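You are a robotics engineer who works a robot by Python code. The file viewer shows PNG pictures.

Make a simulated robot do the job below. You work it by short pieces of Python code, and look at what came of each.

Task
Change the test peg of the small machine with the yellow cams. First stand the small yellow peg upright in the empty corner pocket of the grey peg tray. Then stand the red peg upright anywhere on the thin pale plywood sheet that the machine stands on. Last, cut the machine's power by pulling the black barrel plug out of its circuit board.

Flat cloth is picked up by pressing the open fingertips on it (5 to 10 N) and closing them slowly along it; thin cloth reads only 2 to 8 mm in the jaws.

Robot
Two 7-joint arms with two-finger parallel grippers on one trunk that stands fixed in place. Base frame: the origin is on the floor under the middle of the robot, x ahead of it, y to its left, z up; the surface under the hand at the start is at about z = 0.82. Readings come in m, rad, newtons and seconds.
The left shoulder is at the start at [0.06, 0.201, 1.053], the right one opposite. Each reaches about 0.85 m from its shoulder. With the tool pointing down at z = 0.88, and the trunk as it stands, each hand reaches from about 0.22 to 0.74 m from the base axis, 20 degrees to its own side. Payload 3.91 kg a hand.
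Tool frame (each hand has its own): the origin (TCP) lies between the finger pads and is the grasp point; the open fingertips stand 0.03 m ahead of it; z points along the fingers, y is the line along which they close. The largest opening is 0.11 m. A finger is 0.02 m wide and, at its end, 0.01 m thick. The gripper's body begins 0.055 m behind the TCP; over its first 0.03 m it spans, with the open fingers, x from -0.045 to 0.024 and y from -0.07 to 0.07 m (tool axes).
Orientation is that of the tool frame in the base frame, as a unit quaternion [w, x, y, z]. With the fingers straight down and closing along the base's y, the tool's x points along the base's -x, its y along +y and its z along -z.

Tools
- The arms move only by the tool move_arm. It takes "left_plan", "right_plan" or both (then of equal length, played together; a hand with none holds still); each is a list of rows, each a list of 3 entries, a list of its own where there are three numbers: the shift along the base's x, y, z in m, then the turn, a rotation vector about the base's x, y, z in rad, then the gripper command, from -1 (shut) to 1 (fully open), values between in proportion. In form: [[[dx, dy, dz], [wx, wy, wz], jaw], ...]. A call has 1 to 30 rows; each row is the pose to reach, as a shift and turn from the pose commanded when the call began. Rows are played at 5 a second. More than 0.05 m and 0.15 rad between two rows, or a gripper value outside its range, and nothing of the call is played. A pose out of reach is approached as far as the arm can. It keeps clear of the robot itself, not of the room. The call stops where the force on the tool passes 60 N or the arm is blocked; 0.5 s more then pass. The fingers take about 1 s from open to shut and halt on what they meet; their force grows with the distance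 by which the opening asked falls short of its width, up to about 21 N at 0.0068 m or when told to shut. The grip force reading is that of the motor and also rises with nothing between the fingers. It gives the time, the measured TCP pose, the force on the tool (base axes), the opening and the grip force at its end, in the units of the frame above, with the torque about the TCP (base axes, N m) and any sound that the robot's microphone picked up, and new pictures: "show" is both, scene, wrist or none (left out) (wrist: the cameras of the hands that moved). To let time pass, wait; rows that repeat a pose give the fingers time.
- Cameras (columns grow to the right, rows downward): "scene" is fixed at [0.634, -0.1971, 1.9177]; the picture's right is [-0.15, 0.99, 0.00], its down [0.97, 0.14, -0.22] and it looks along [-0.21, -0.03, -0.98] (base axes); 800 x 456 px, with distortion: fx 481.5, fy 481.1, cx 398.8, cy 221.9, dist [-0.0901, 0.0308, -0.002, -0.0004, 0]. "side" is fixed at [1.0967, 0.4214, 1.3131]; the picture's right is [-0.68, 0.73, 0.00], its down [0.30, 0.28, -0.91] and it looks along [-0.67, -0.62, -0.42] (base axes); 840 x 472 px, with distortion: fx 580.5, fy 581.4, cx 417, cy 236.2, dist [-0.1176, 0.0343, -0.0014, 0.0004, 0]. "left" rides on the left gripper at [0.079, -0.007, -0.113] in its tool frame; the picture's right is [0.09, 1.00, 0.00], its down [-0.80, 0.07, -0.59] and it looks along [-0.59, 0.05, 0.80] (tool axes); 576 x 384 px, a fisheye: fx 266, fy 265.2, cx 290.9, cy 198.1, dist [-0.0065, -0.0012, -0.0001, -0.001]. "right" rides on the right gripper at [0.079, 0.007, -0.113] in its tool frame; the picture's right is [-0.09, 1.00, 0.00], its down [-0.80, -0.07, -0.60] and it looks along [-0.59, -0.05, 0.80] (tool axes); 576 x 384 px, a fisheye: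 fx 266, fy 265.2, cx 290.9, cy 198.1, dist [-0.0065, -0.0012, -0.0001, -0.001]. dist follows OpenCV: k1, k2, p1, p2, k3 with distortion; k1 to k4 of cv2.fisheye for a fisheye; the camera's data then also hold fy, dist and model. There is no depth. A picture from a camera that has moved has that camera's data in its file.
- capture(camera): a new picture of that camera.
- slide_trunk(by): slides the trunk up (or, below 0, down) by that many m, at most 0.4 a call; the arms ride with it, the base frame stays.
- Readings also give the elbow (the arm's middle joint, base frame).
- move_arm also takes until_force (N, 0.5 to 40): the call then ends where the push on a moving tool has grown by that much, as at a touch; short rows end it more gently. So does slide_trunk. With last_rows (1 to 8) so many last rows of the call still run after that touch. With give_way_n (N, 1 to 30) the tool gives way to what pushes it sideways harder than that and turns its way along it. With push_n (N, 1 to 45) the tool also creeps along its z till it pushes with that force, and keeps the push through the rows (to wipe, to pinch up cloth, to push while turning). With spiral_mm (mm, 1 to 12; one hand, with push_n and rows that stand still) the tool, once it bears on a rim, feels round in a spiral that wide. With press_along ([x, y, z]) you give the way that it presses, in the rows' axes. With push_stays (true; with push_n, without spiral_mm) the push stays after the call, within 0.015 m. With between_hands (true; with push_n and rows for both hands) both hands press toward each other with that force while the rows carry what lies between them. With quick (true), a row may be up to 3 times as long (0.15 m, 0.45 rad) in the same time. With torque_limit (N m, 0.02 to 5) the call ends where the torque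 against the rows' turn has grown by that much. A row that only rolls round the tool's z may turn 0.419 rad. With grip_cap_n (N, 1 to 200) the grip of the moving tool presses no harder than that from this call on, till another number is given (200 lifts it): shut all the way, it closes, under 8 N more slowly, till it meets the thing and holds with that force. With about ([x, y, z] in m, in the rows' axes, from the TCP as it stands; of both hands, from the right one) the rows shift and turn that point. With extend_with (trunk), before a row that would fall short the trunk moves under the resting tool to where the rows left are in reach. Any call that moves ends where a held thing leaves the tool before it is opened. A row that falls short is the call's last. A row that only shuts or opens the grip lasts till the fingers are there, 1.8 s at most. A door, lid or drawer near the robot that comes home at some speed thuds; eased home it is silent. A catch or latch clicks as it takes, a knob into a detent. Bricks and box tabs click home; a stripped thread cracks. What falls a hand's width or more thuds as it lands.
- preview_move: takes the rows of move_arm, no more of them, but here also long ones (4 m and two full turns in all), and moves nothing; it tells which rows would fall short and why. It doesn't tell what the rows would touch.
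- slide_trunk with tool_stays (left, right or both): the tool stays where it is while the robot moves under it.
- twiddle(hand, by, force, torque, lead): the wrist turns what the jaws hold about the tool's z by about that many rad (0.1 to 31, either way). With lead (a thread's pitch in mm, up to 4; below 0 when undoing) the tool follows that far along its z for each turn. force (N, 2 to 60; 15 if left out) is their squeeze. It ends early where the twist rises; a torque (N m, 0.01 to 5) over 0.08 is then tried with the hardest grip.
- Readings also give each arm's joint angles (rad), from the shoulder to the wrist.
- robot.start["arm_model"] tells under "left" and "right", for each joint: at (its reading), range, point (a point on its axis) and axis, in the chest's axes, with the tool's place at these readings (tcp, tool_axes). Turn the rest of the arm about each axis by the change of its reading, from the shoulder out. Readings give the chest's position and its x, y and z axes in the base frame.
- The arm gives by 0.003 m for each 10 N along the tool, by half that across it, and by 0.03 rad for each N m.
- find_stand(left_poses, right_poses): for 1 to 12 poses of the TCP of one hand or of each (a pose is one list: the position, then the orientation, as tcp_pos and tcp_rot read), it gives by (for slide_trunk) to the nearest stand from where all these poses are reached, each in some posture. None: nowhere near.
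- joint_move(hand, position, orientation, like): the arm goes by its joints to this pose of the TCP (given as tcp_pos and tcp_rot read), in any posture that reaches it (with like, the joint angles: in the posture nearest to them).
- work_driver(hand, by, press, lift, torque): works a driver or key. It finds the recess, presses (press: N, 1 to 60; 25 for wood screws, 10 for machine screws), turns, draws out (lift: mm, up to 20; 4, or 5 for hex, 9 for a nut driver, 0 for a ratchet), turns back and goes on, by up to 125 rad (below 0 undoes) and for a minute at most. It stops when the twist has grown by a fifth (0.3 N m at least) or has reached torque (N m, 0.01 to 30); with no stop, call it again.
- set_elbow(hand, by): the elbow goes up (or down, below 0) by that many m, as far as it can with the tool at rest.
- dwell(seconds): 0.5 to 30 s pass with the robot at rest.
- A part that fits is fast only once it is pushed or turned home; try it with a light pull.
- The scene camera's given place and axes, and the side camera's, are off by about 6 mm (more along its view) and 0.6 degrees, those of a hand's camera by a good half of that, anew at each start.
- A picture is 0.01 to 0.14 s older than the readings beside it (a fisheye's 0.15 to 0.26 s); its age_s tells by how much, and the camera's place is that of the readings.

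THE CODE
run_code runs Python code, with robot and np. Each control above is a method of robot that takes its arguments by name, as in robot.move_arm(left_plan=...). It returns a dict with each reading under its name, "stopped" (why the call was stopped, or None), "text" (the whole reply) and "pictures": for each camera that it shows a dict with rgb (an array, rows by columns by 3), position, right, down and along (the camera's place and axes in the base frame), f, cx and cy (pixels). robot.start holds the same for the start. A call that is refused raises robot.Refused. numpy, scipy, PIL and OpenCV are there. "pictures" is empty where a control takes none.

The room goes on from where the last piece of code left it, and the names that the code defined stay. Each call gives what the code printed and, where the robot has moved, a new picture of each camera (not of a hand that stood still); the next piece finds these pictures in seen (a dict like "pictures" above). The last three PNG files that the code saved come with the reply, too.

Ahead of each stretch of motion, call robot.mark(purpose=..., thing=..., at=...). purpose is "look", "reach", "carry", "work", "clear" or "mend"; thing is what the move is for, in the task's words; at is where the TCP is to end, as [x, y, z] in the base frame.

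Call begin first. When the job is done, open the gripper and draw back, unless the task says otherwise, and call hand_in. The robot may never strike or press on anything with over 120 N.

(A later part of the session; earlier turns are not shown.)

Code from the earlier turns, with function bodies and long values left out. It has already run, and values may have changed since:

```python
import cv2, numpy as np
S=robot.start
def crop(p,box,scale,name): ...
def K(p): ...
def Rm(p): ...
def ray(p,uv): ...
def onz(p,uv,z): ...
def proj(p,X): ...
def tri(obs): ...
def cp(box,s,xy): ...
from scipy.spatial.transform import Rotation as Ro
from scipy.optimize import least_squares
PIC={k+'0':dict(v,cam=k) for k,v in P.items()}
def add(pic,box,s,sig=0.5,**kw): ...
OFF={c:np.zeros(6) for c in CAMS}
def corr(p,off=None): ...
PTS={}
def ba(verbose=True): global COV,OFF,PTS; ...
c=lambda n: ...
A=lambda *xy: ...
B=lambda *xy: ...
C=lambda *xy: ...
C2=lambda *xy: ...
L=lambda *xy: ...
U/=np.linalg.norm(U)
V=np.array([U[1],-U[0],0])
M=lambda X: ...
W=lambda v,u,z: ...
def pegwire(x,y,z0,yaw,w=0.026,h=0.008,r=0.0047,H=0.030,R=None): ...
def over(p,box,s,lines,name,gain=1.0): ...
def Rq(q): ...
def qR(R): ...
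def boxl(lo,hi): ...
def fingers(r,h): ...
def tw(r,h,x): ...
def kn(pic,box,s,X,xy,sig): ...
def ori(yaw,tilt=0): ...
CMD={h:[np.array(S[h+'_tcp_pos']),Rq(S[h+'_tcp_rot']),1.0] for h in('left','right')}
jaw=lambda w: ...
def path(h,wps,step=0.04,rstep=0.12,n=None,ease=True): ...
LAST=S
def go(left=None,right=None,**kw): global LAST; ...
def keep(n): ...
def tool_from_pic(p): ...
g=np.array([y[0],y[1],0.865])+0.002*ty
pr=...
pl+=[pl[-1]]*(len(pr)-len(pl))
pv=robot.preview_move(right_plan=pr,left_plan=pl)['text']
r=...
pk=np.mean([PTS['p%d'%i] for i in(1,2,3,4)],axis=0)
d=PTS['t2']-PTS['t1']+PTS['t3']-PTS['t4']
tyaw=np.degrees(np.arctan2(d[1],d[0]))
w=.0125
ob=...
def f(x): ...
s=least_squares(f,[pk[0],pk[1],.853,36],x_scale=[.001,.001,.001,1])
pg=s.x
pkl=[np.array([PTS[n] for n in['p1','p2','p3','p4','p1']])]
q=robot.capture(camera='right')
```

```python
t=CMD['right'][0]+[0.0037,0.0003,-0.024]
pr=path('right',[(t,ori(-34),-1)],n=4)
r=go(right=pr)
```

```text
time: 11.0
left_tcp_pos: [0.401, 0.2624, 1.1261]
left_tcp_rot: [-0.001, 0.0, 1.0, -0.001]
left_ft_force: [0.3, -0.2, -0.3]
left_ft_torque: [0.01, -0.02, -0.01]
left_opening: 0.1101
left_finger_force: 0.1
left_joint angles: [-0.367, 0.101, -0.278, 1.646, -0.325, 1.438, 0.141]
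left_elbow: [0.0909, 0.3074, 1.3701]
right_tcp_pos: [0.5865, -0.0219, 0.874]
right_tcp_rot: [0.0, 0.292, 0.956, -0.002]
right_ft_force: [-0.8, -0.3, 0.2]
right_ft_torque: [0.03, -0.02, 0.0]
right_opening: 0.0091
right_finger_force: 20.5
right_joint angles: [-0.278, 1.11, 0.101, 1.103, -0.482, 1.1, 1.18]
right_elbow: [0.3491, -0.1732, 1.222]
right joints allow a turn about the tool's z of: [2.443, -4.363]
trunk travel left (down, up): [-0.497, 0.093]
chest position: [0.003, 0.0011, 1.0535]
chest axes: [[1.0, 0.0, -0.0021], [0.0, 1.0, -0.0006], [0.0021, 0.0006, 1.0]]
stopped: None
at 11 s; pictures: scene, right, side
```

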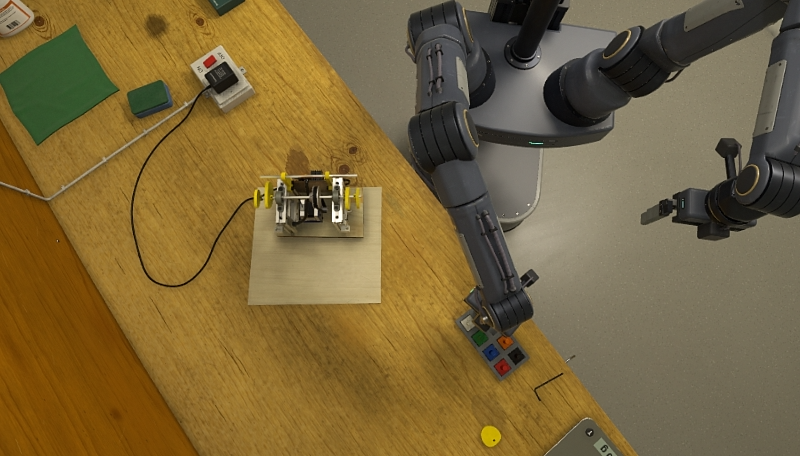

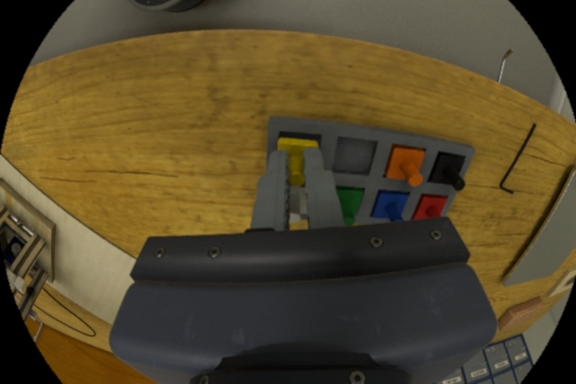

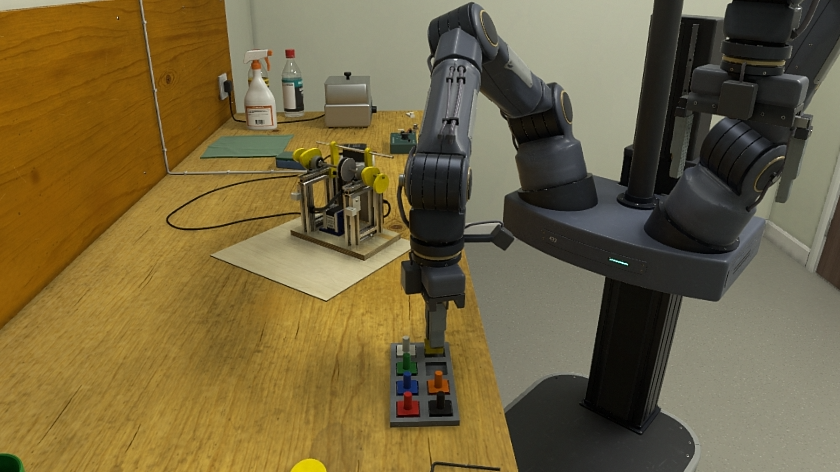

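```python
keep(4)
over(c('right4'),(260,110,360,190),14,pkl+pegwire(pk[0],pk[1],0.8327,45,w=.025,r=.005),'a.png')
over(c('side4'),(405,320,465,380),18,pkl+pegwire(pk[0],pk[1],0.8327,45,w=.025,r=.005),'b.png')
crop(c('right4'),(260,110,360,190),14,'c.png')
```

```text
at 11 s; pictures: a.png, b.png, c.png
```

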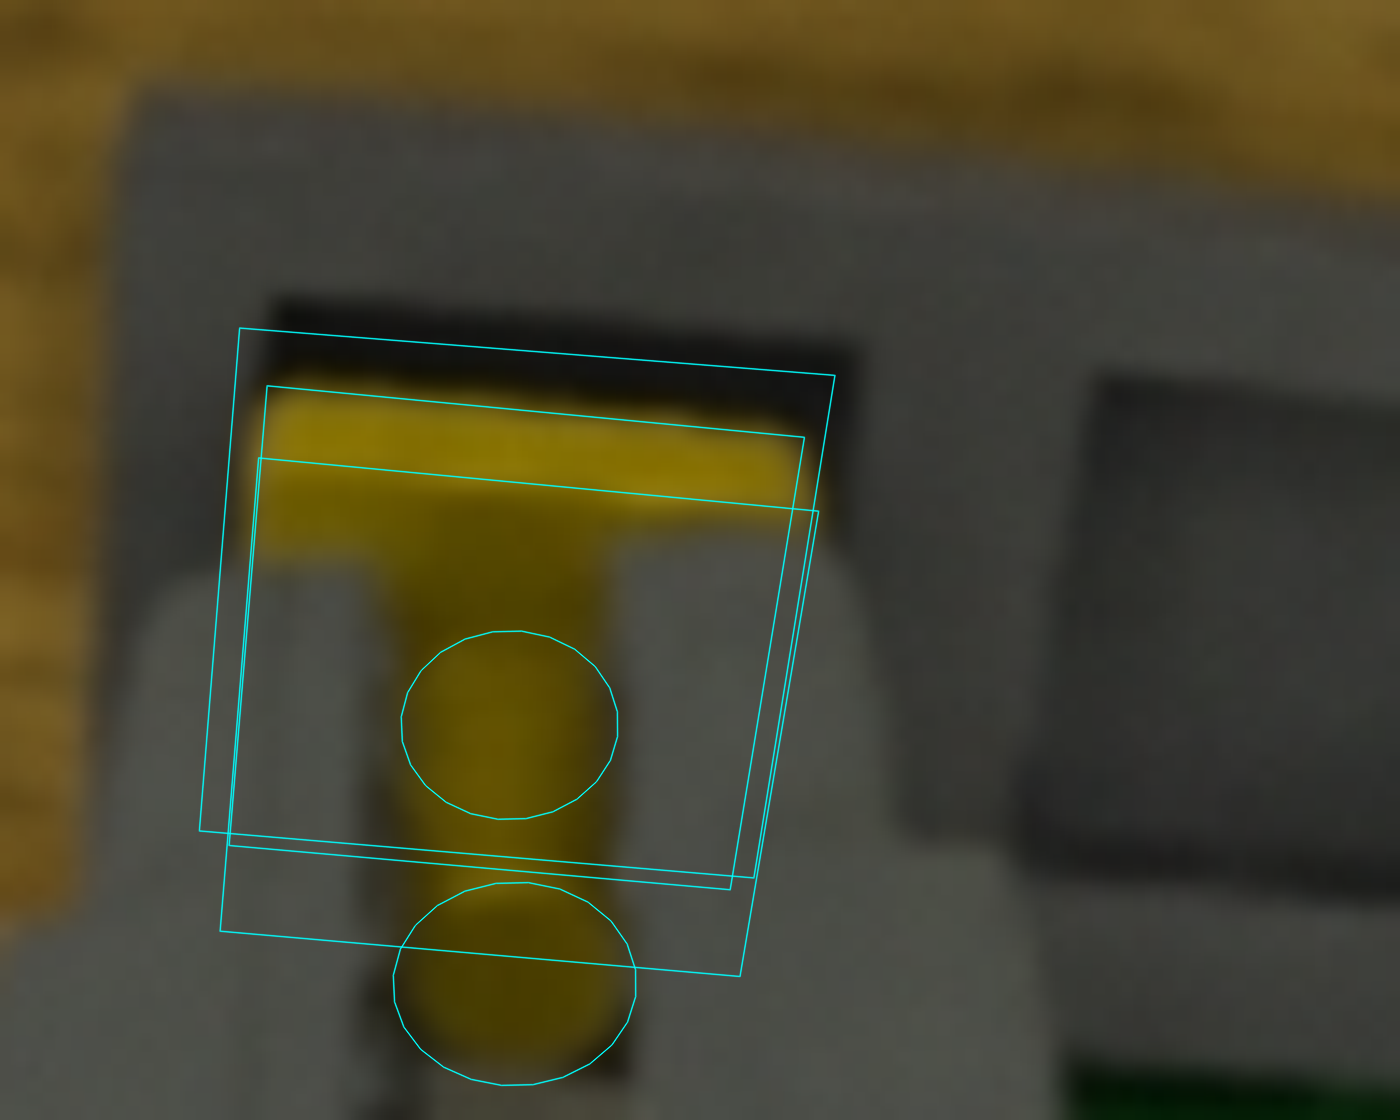

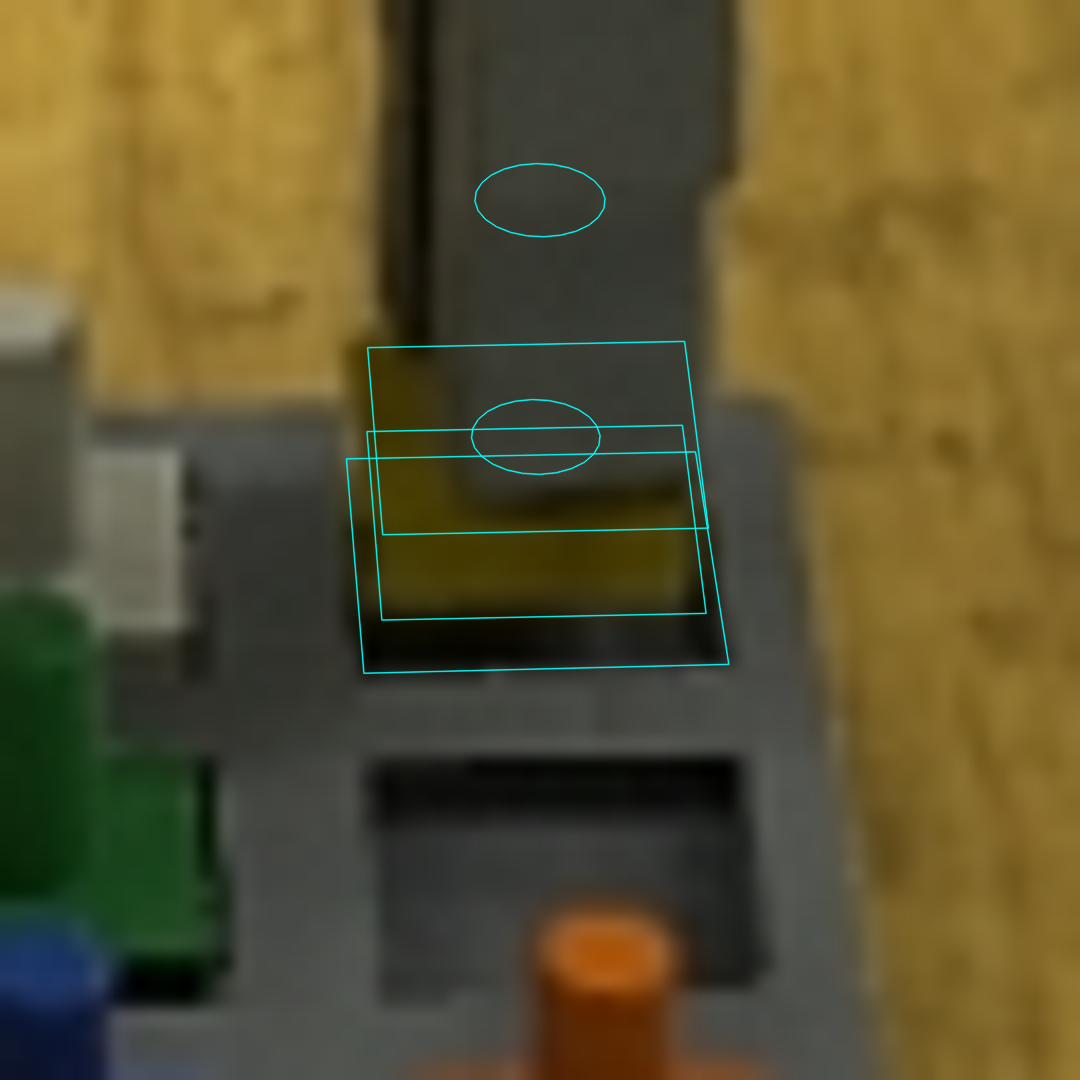

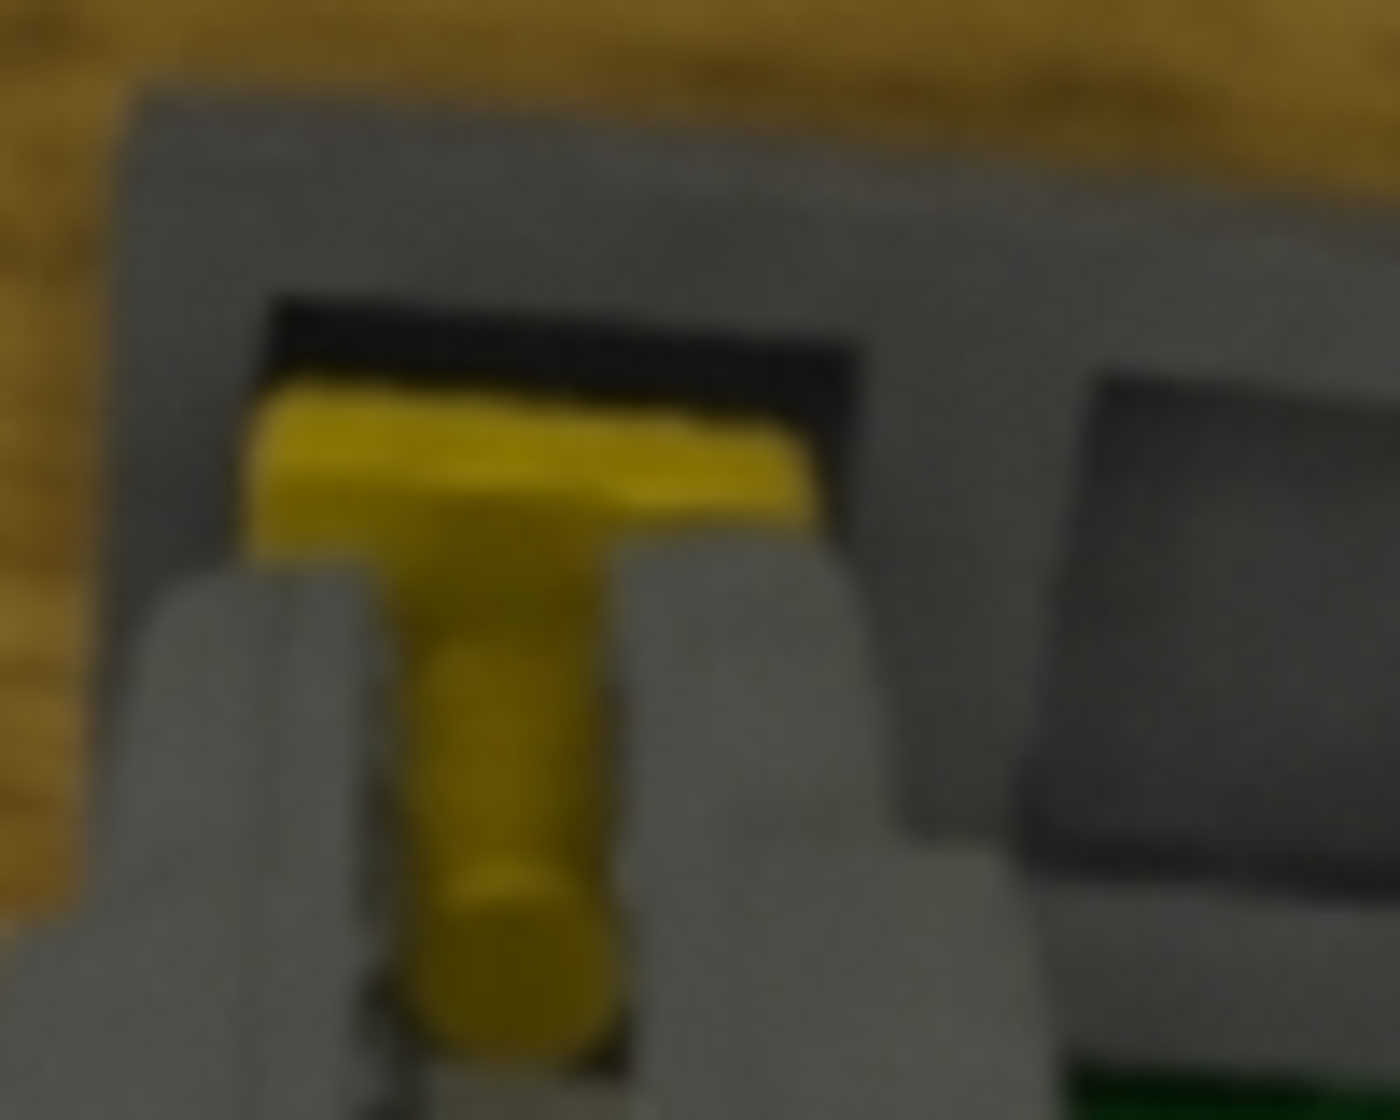

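```python
pr=[[[0.0001,0.0016,-0.001],[0,0,0],-1]]+[[[0.0001,0.0016,-z],[0,0,0],-1] for z in (0.003,0.005,0.007,0.009,0.0105,0.012,0.013)]
r=go(right=pr,until_force=3)
```

```text
time: 12.9
left_tcp_pos: [0.4009, 0.2624, 1.126]
left_tcp_rot: [-0.001, 0.0, 1.0, -0.001]
left_ft_force: [-0.7, 0.5, 0.4]
left_ft_torque: [-0.03, 0.04, 0.0]
left_opening: 0.1101
left_finger_force: 0.2
left_joint angles: [-0.367, 0.103, -0.278, 1.646, -0.325, 1.436, 0.141]
left_elbow: [0.0909, 0.3074, 1.3701]
right_tcp_pos: [0.5849, -0.0208, 0.8652]
right_tcp_rot: [0.0, 0.292, 0.956, -0.002]
right_ft_force: [-0.6, -0.3, 2.8]
right_ft_torque: [0.03, 0.04, -0.01]
right_opening: 0.0091
right_finger_force: 21.0
right_joint angles: [-0.278, 1.129, 0.098, 1.101, -0.482, 1.084, 1.183]
right_elbow: [0.3531, -0.1725, 1.215]
right joints allow a turn about the tool's z of: [2.443, -4.363]
trunk travel left (down, up): [-0.497, 0.093]
chest position: [0.0028, 0.0011, 1.0535]
chest axes: [[1.0, 0.0, -0.0019], [0.0, 1.0, -0.0006], [0.0019, 0.0006, 1.0]]
stopped in row 7 (right hand): the force on the tool changed by as much as was asked; the commanded pose now lies on the row's line, as far along as the tool got
stopped: stopped in row 7 (right hand): the force on the tool changed by as much as was asked; the commanded pose now lies on the row's line, as far along as the tool got
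at 13 s; pictures: scene, right, side
```

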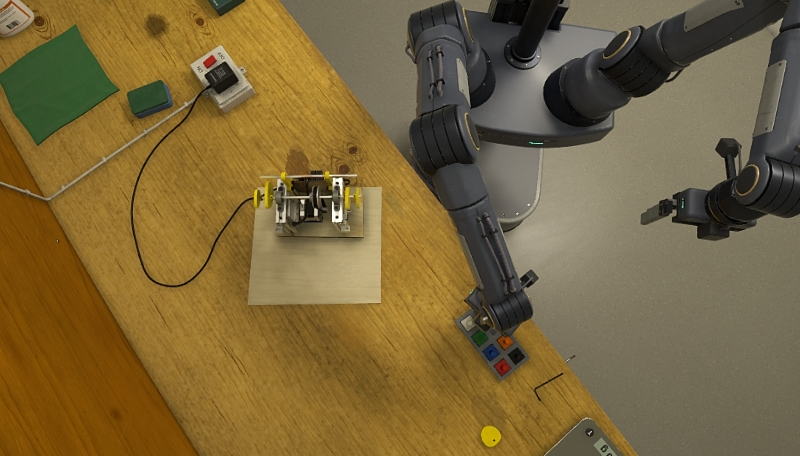

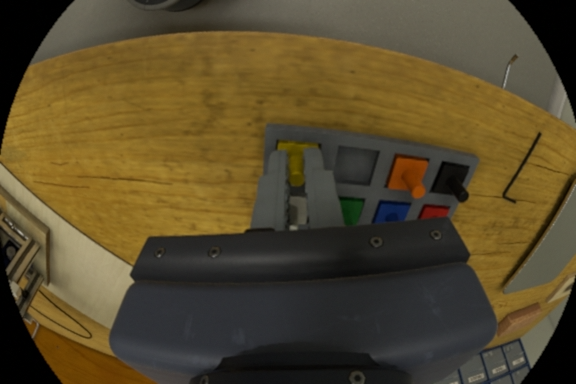

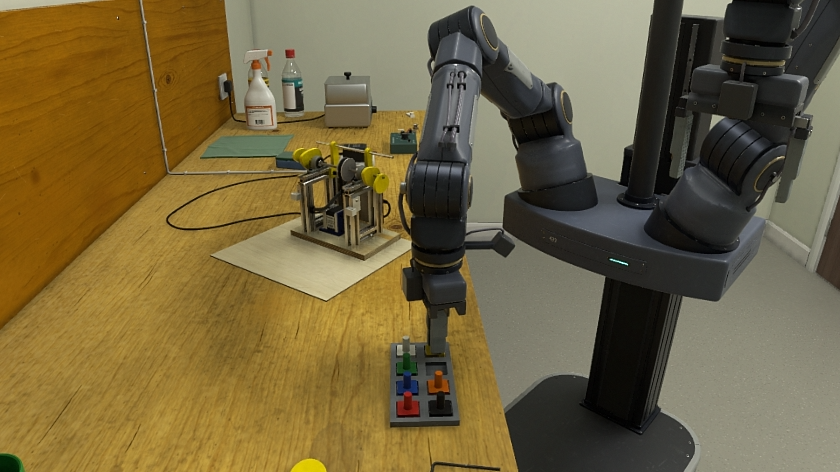

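```python
keep(5)
crop(c('side5'),(385,320,465,380),16,'b.png')
crop(c('right5'),(260,110,360,190),12,'c.png')
```

```text
at 13 s; pictures: b.png, c.png
```

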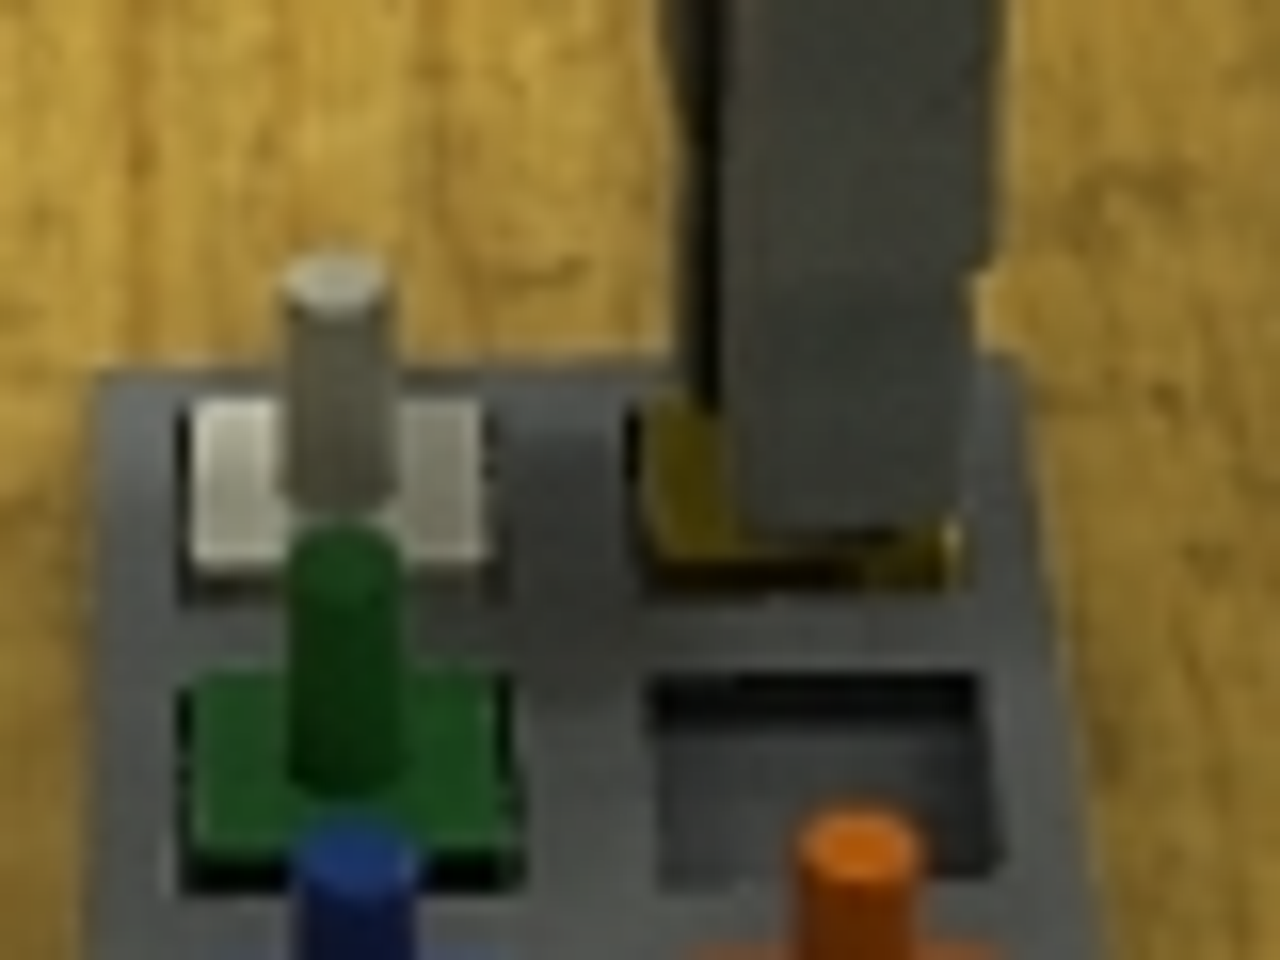

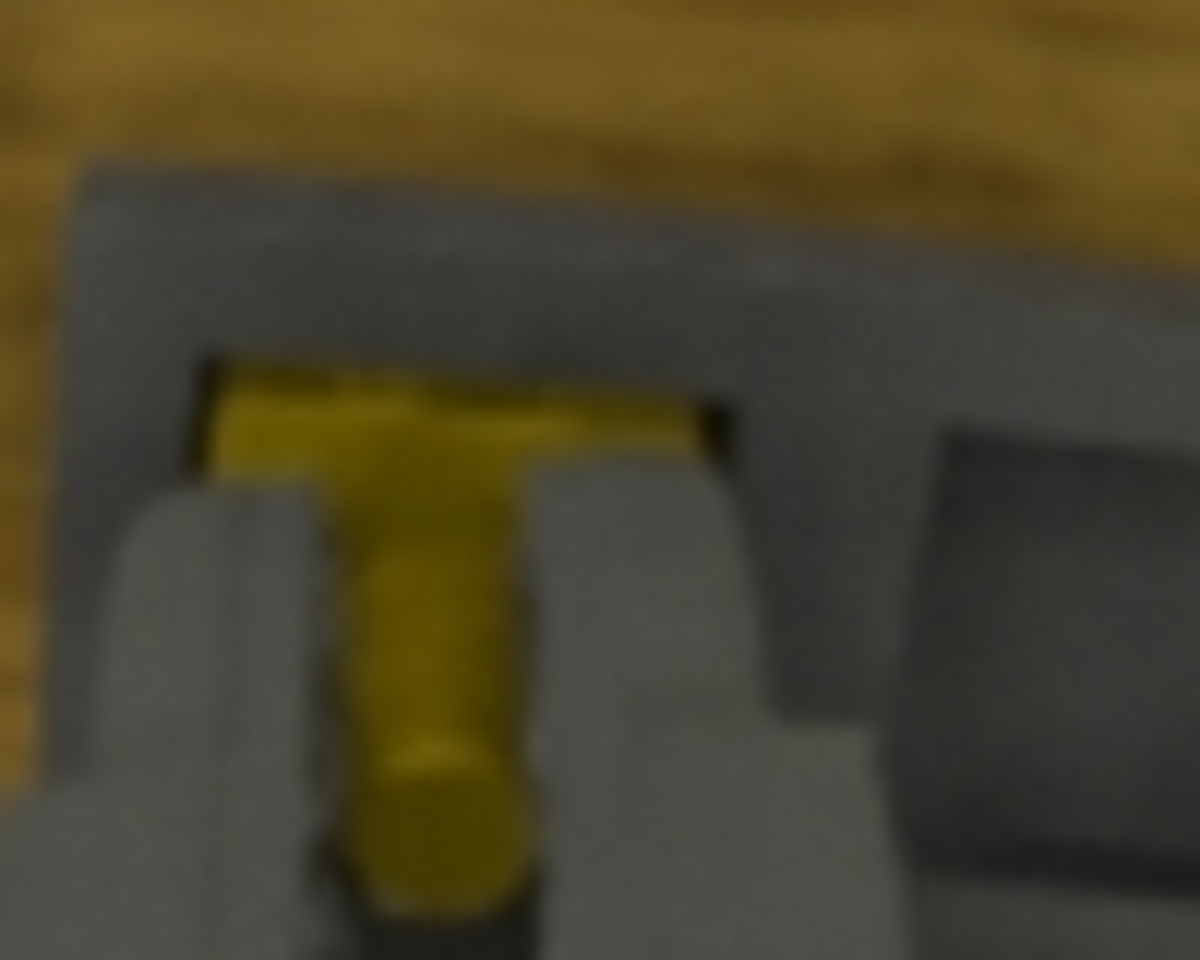

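```python
CMD['right']=[np.array([0.5874,-0.0213,0.864]),ori(-34),-1]
rp=PTS['rtop']; Rr=ori(0,18); zr=Rr.apply([0,0,1])
gr=np.array([rp[0]+0.002,rp[1]+0.001,0.8445])-0.022*zr
p0=CMD['right'][0]; jo=jaw(.028)
CMD['right'][2]=jo
pr=path('right',[(p0+[0,0,0.034],ori(-34),jo),((0.64,0.005,0.915),ori(-15,9),jo),(gr+[0,0,0.034],Rr,jo)],step=0.025)
pv=robot.preview_move(right_plan=pr)['text']; print(len(pr),pv)
print(robot.find_stand(right_poses=[gr.tolist()+qR(Rr)])['text'])
if 'every row' in pv:
    robot.mark(purpose="clear",thing="small yellow peg",at=(p0+[0,0,0.034]).tolist())
    go(right=[[[0,0,0],[0,0,0],jo]])
    robot.mark(purpose="reach",thing="red peg",at=gr.tolist())
    r=go(right=pr)
```

```text
8 every row is in reach
by: 0.0
time: 13.6
left_tcp_pos: [0.401, 0.2624, 1.126]
left_tcp_rot: [-0.001, 0.0, 1.0, -0.001]
left_ft_force: [0.2, 0.2, 0.1]
left_mean force: [0.01, 0.09, 0.04]
left_ft_torque: [0.03, -0.01, -0.02]
left_opening: 0.1101
left_finger_force: 0.1
left_joint angles: [-0.367, 0.103, -0.278, 1.646, -0.325, 1.438, 0.141]
left_elbow: [0.0909, 0.3074, 1.3701]
right_tcp_pos: [0.5856, -0.0188, 0.8643]
right_tcp_rot: [-0.001, 0.292, 0.956, -0.002]
right_ft_force: [-0.2, -0.2, 0.8]
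right_mean force: [-0.01, -0.03, 0.56]
right_ft_torque: [0.0, 0.0, 0.01]
right_opening: 0.0283
right_finger_force: 0.1
right_joint angles: [-0.276, 1.131, 0.098, 1.096, -0.482, 1.087, 1.18]
right_elbow: [0.3531, -0.1725, 1.215]
right joints allow a turn about the tool's z of: [2.443, -4.363]
trunk travel left (down, up): [-0.497, 0.093]
chest position: [0.003, 0.0011, 1.0535]
chest axes: [[1.0, 0.0, -0.0021], [0.0, 1.0, -0.0006], [0.0021, 0.0006, 1.0]]
stopped: None
time: 15.7
left_tcp_pos: [0.4009, 0.2626, 1.126]
left_tcp_rot: [-0.001, 0.0, 1.0, -0.001]
left_ft_force: [-0.3, 0.2, -0.5]
left_ft_torque: [0.03, 0.01, 0.02]
left_opening: 0.1101
left_finger_force: 0.0
left_joint angles: [-0.368, 0.101, -0.276, 1.648, -0.325, 1.438, 0.141]
left_elbow: [0.0909, 0.3074, 1.3701]
right_tcp_pos: [0.6897, 0.0336, 0.901]
right_tcp_rot: [0.157, -0.002, 0.988, -0.004]
right_ft_force: [-0.4, -0.9, -0.2]
right_ft_torque: [-0.02, 0.01, 0.0]
right_opening: 0.0283
right_finger_force: 0.0
right_joint angles: [-0.356, 1.312, 0.131, 0.679, -0.656, 1.063, 0.62]
right_elbow: [0.3659, -0.1263, 1.1748]
right joints allow a turn about the tool's z of: [2.618, -3.665]
trunk travel left (down, up): [-0.497, 0.093]
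chest position: [0.0031, 0.0013, 1.0535]
chest axes: [[1.0, 0.0, -0.0022], [0.0, 1.0, -0.0008], [0.0022, 0.0008, 1.0]]
stopped: None
at 16 s; pictures: scene, right, side
```

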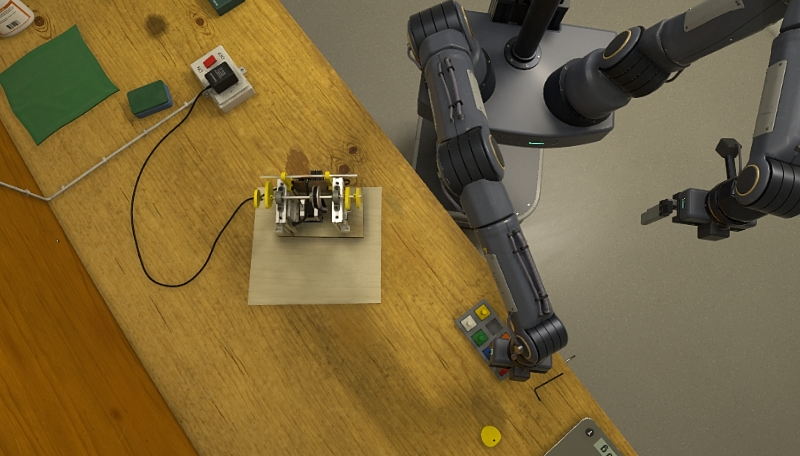

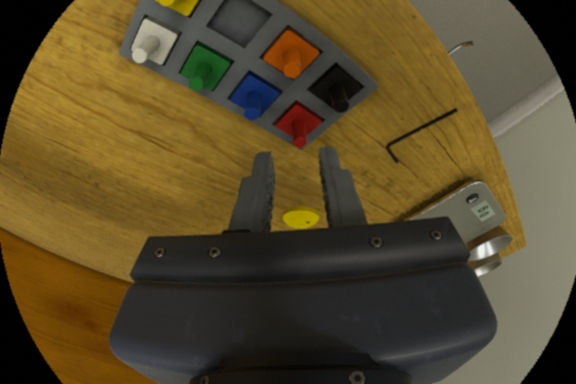

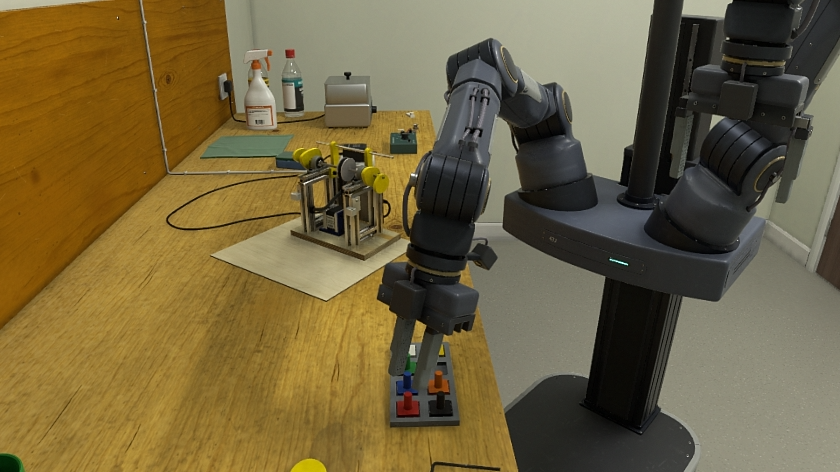

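```python
keep(6)
over(c('right6'),(235,85,355,185),10,fingers(r,'right')+pegwire(rp[0],rp[1],0.823,45,w=.025,r=.0045),'a.png')
over(c('side6'),(375,340,465,430),12,fingers(r,'right')+pegwire(rp[0],rp[1],0.823,45,w=.025,r=.0045),'b.png')
print(gr,tw(r,'right',(0,0,.022)))
```

```text
[0.6918 0.0332 0.8654] [0.6965 0.0334 0.8801]
at 16 s; pictures: a.png, b.png
```

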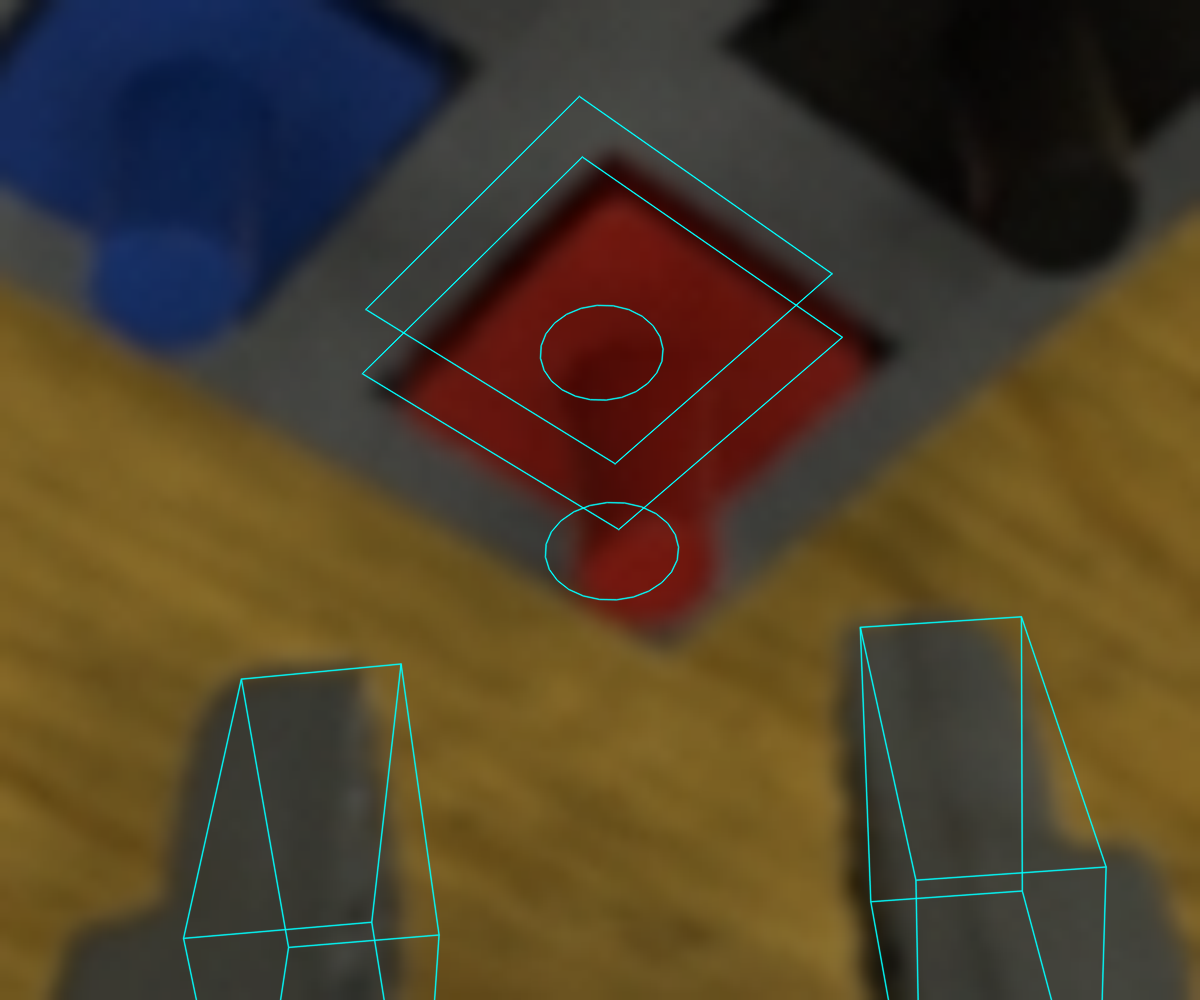

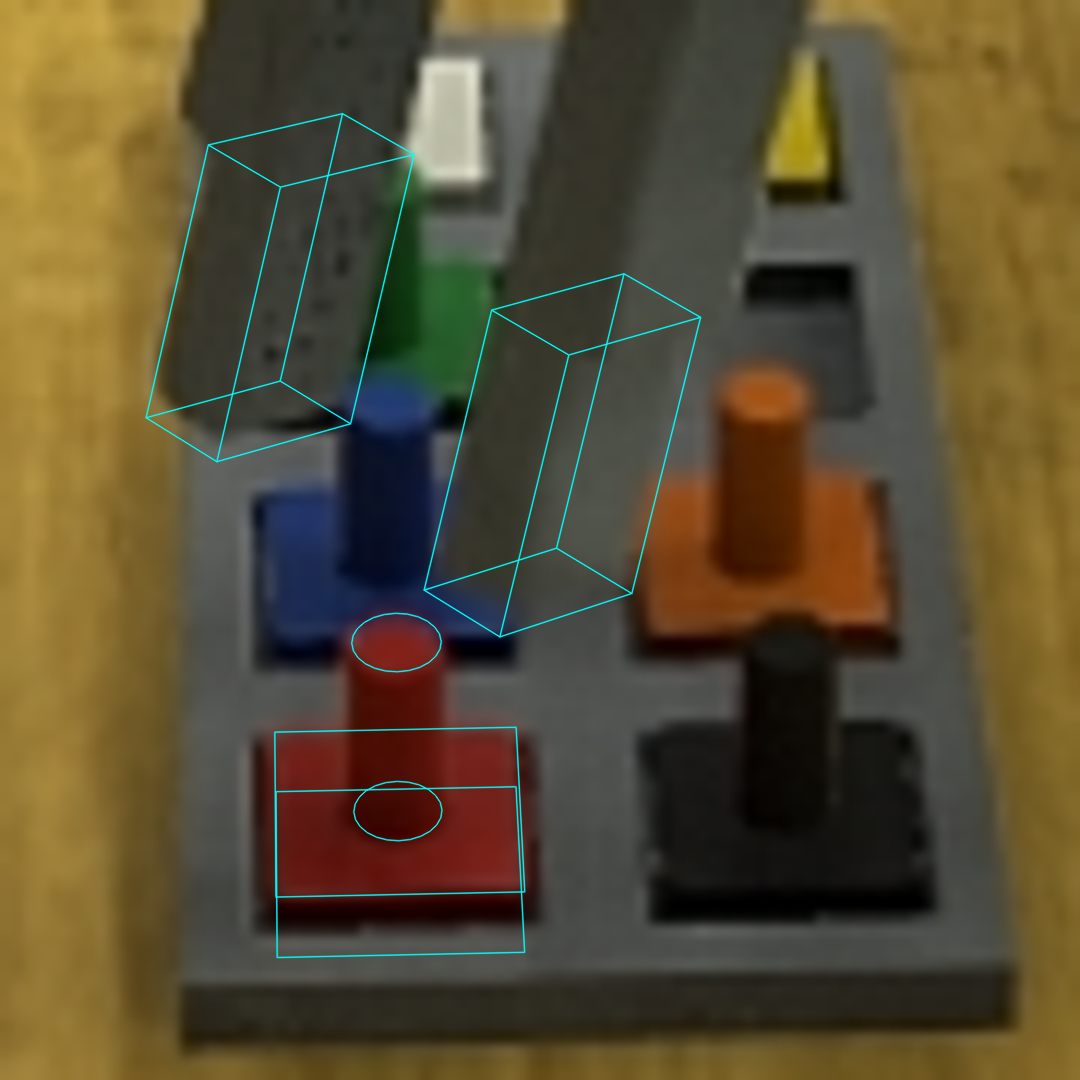

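```python
g=gr+[0.0025,0.002,-0.001]
pr=path('right',[(g+[0,0,0.018],Rr,jo),(g,Rr,jo)],n=4)
pr.append([pr[-1][0],pr[-1][1],-1.0])
r=go(right=pr)
```

```text
time: 17.5
left_tcp_pos: [0.401, 0.2626, 1.1259]
left_tcp_rot: [-0.001, 0.0, 1.0, -0.001]
left_ft_force: [0.1, 0.5, 0.7]
left_ft_torque: [-0.02, 0.03, 0.01]
left_opening: 0.1101
left_finger_force: 0.0
left_joint angles: [-0.367, 0.101, -0.276, 1.646, -0.325, 1.438, 0.141]
left_elbow: [0.0909, 0.3074, 1.3701]
right_tcp_pos: [0.693, 0.0353, 0.8647]
right_tcp_rot: [0.155, 0.0, 0.988, 0.001]
right_ft_force: [-0.1, 0.5, 0.0]
right_ft_torque: [0.02, 0.02, -0.01]
right_opening: 0.009
right_finger_force: 20.8
right_joint angles: [-0.339, 1.374, 0.122, 0.663, -0.654, 1.012, 0.627]
right_elbow: [0.3703, -0.1206, 1.1541]
right joints allow a turn about the tool's z of: [2.618, -3.665]
trunk travel left (down, up): [-0.497, 0.093]
chest position: [0.0032, 0.0013, 1.0535]
chest axes: [[1.0, 0.0, -0.0022], [0.0, 1.0, -0.0008], [0.0022, 0.0008, 1.0]]
stopped: None
at 18 s; pictures: scene, right, side
```

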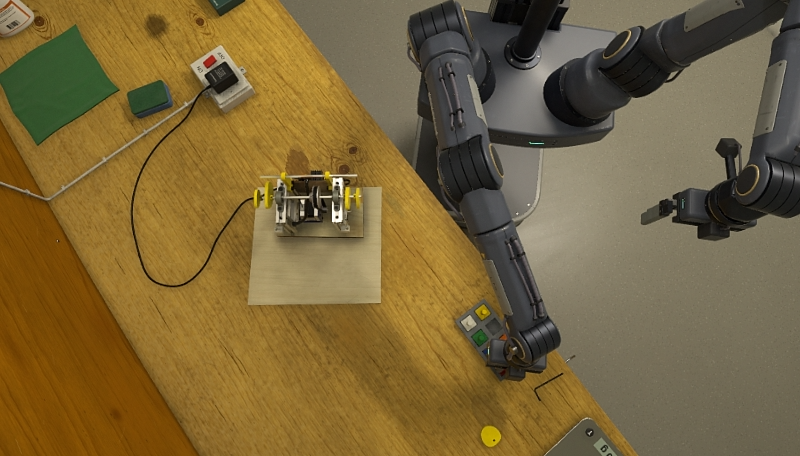

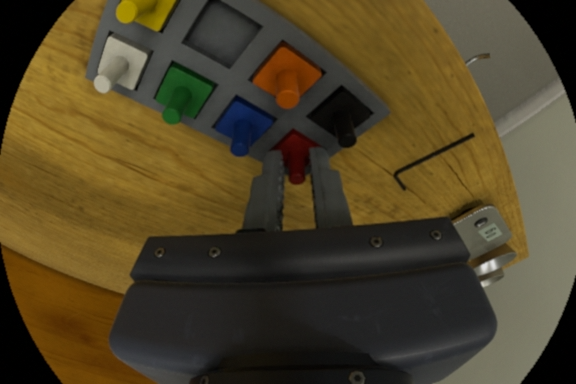

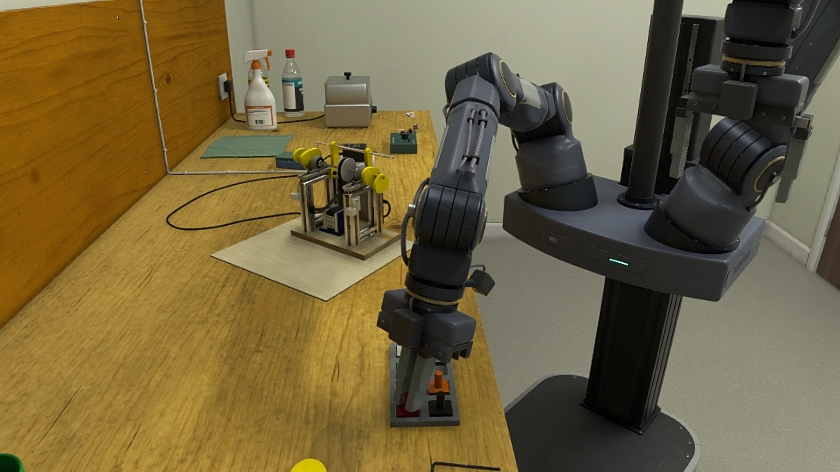

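```python
keep(7); r7=r
crop(c('right7'),(235,95,355,205),9,'a.png')
AM=S['arm_model']
def fk(h,q,chest=None):
    m=AM[h]; chest=np.array(LAST.get('chest position',S['chest position']) if chest is None else chest)
    R=np.eye(3);t=np.zeros(3);pts=[]
    for i in range(7):
        p=np.array(m['point'][i]);a=np.array(m['axis'][i]); pts.append(R@p+t)
        Ri=Ro.from_rotvec(a/np.linalg.norm(a)*(q[i]-m['at'][i])).as_matrix()
        t=t+R@(p-Ri@p);R=R@Ri
    return R@np.array(m['tcp'])+t+chest,Ro.from_matrix(R@np.array(m['tool_axes']).T),np.array(pts)+chest
print(fk('right',r['right_joint angles'])[0],r['right_tcp_pos'])
def ik(h,p,R,q0,w=0.002):
    rg=np.array(AM[h]['range']);q0=np.clip(q0,rg[:,0]+1e-3,rg[:,1]-1e-3)
    def f(q):
        a,b,_=fk(h,q); return np.r_[a-p,0.2*(b*R.inv()).as_rotvec(),w*(q-q0)]
    s=least_squares(f,q0,bounds=(rg[:,0],rg[:,1])); return s.x,np.linalg.norm(s.fun[:6])
def plugori(phi,side,yaw=0):
    Y=Ro.from_euler('z',yaw,degrees=True)
    z=Y.apply(V*np.cos(np.radians(phi))-np.array([0,0,1])*np.sin(np.radians(phi))); x=Y.apply(U*side)
    return Ro.from_matrix(np.array([x,np.cross(z,x),z]).T)
O=PTS['b3']*[1,1,0]
pl0=W(0,-0.055,0.897);print(pl0)
for side in(1,-1):
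  for phi in(10,25):
    R=plugori(phi,side)
    for back in(0.025,0.07):
        p=pl0-R.apply([0,0,back]); q,e=ik('right',p,R,np.array(S['right_joint angles'])); J=fk('right',q)[2]
        print(side,phi,back,q.round(2),round(e,4),'elbow',J[3],'wrist',J[5],robot.find_stand(right_poses=[p.tolist()+qR(R)])['text'])
```

```text
[0.6925 0.0372 0.8684] [0.693, 0.0353, 0.8647]
[ 0.3496 -0.3853  0.897 ]
1 10 0.025 [ 1.14  0.64 -0.2   2.33  1.72  1.44 -1.72] 0.0001 elbow [ 0.1458 -0.465   1.2452] wrist [ 0.1259 -0.4213  0.937 ] by: 0.0
1 10 0.07 [ 1.3   0.6  -0.21  2.34  1.55  1.47 -1.71] 0.0001 elbow [ 0.1124 -0.468   1.2528] wrist [ 0.0822 -0.4284  0.9448] by: 0.0
1 25 0.025 [ 0.93  0.42 -0.33  2.38  1.76  1.14 -1.54] 0.0001 elbow [ 0.1439 -0.409   1.3061] wrist [ 0.1438 -0.4185  0.9942] by: 0.0
1 25 0.07 [ 1.07  0.32 -0.35  2.41  1.57  1.18 -1.48] 0.0001 elbow [ 0.1119 -0.3966  1.3238] wrist [ 0.1035 -0.425   1.0133] by: 0.0
-1 10 0.025 [ 1.55  0.65  0.26  2.32 -1.5  -1.18 -1.75] 0.0001 elbow [ 0.0661 -0.4835  1.2369] wrist [ 0.126  -0.4215  0.9371] by: 0.0
-1 10 0.07 [ 1.67  0.6   0.21  2.34 -1.66 -1.25 -1.7 ] 0.0001 elbow [ 0.0424 -0.4733  1.251 ] wrist [ 0.0823 -0.4285  0.9449] by: 0.0
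-1 25 0.025 [ 1.27  0.4   0.06  2.38 -1.41 -0.99 -1.57] 0.0001 elbow [ 0.1003 -0.4244  1.3032] wrist [ 0.1439 -0.4186  0.9943] by: 0.0
-1 25 0.07 [ 1.32  0.3  -0.07  2.41 -1.6  -1.09 -1.48] 0.0001 elbow [ 0.0862 -0.4013  1.3239] wrist [ 0.1036 -0.425   1.0134] by: 0.0
at 18 s; pictures: scene, side, a.png
```

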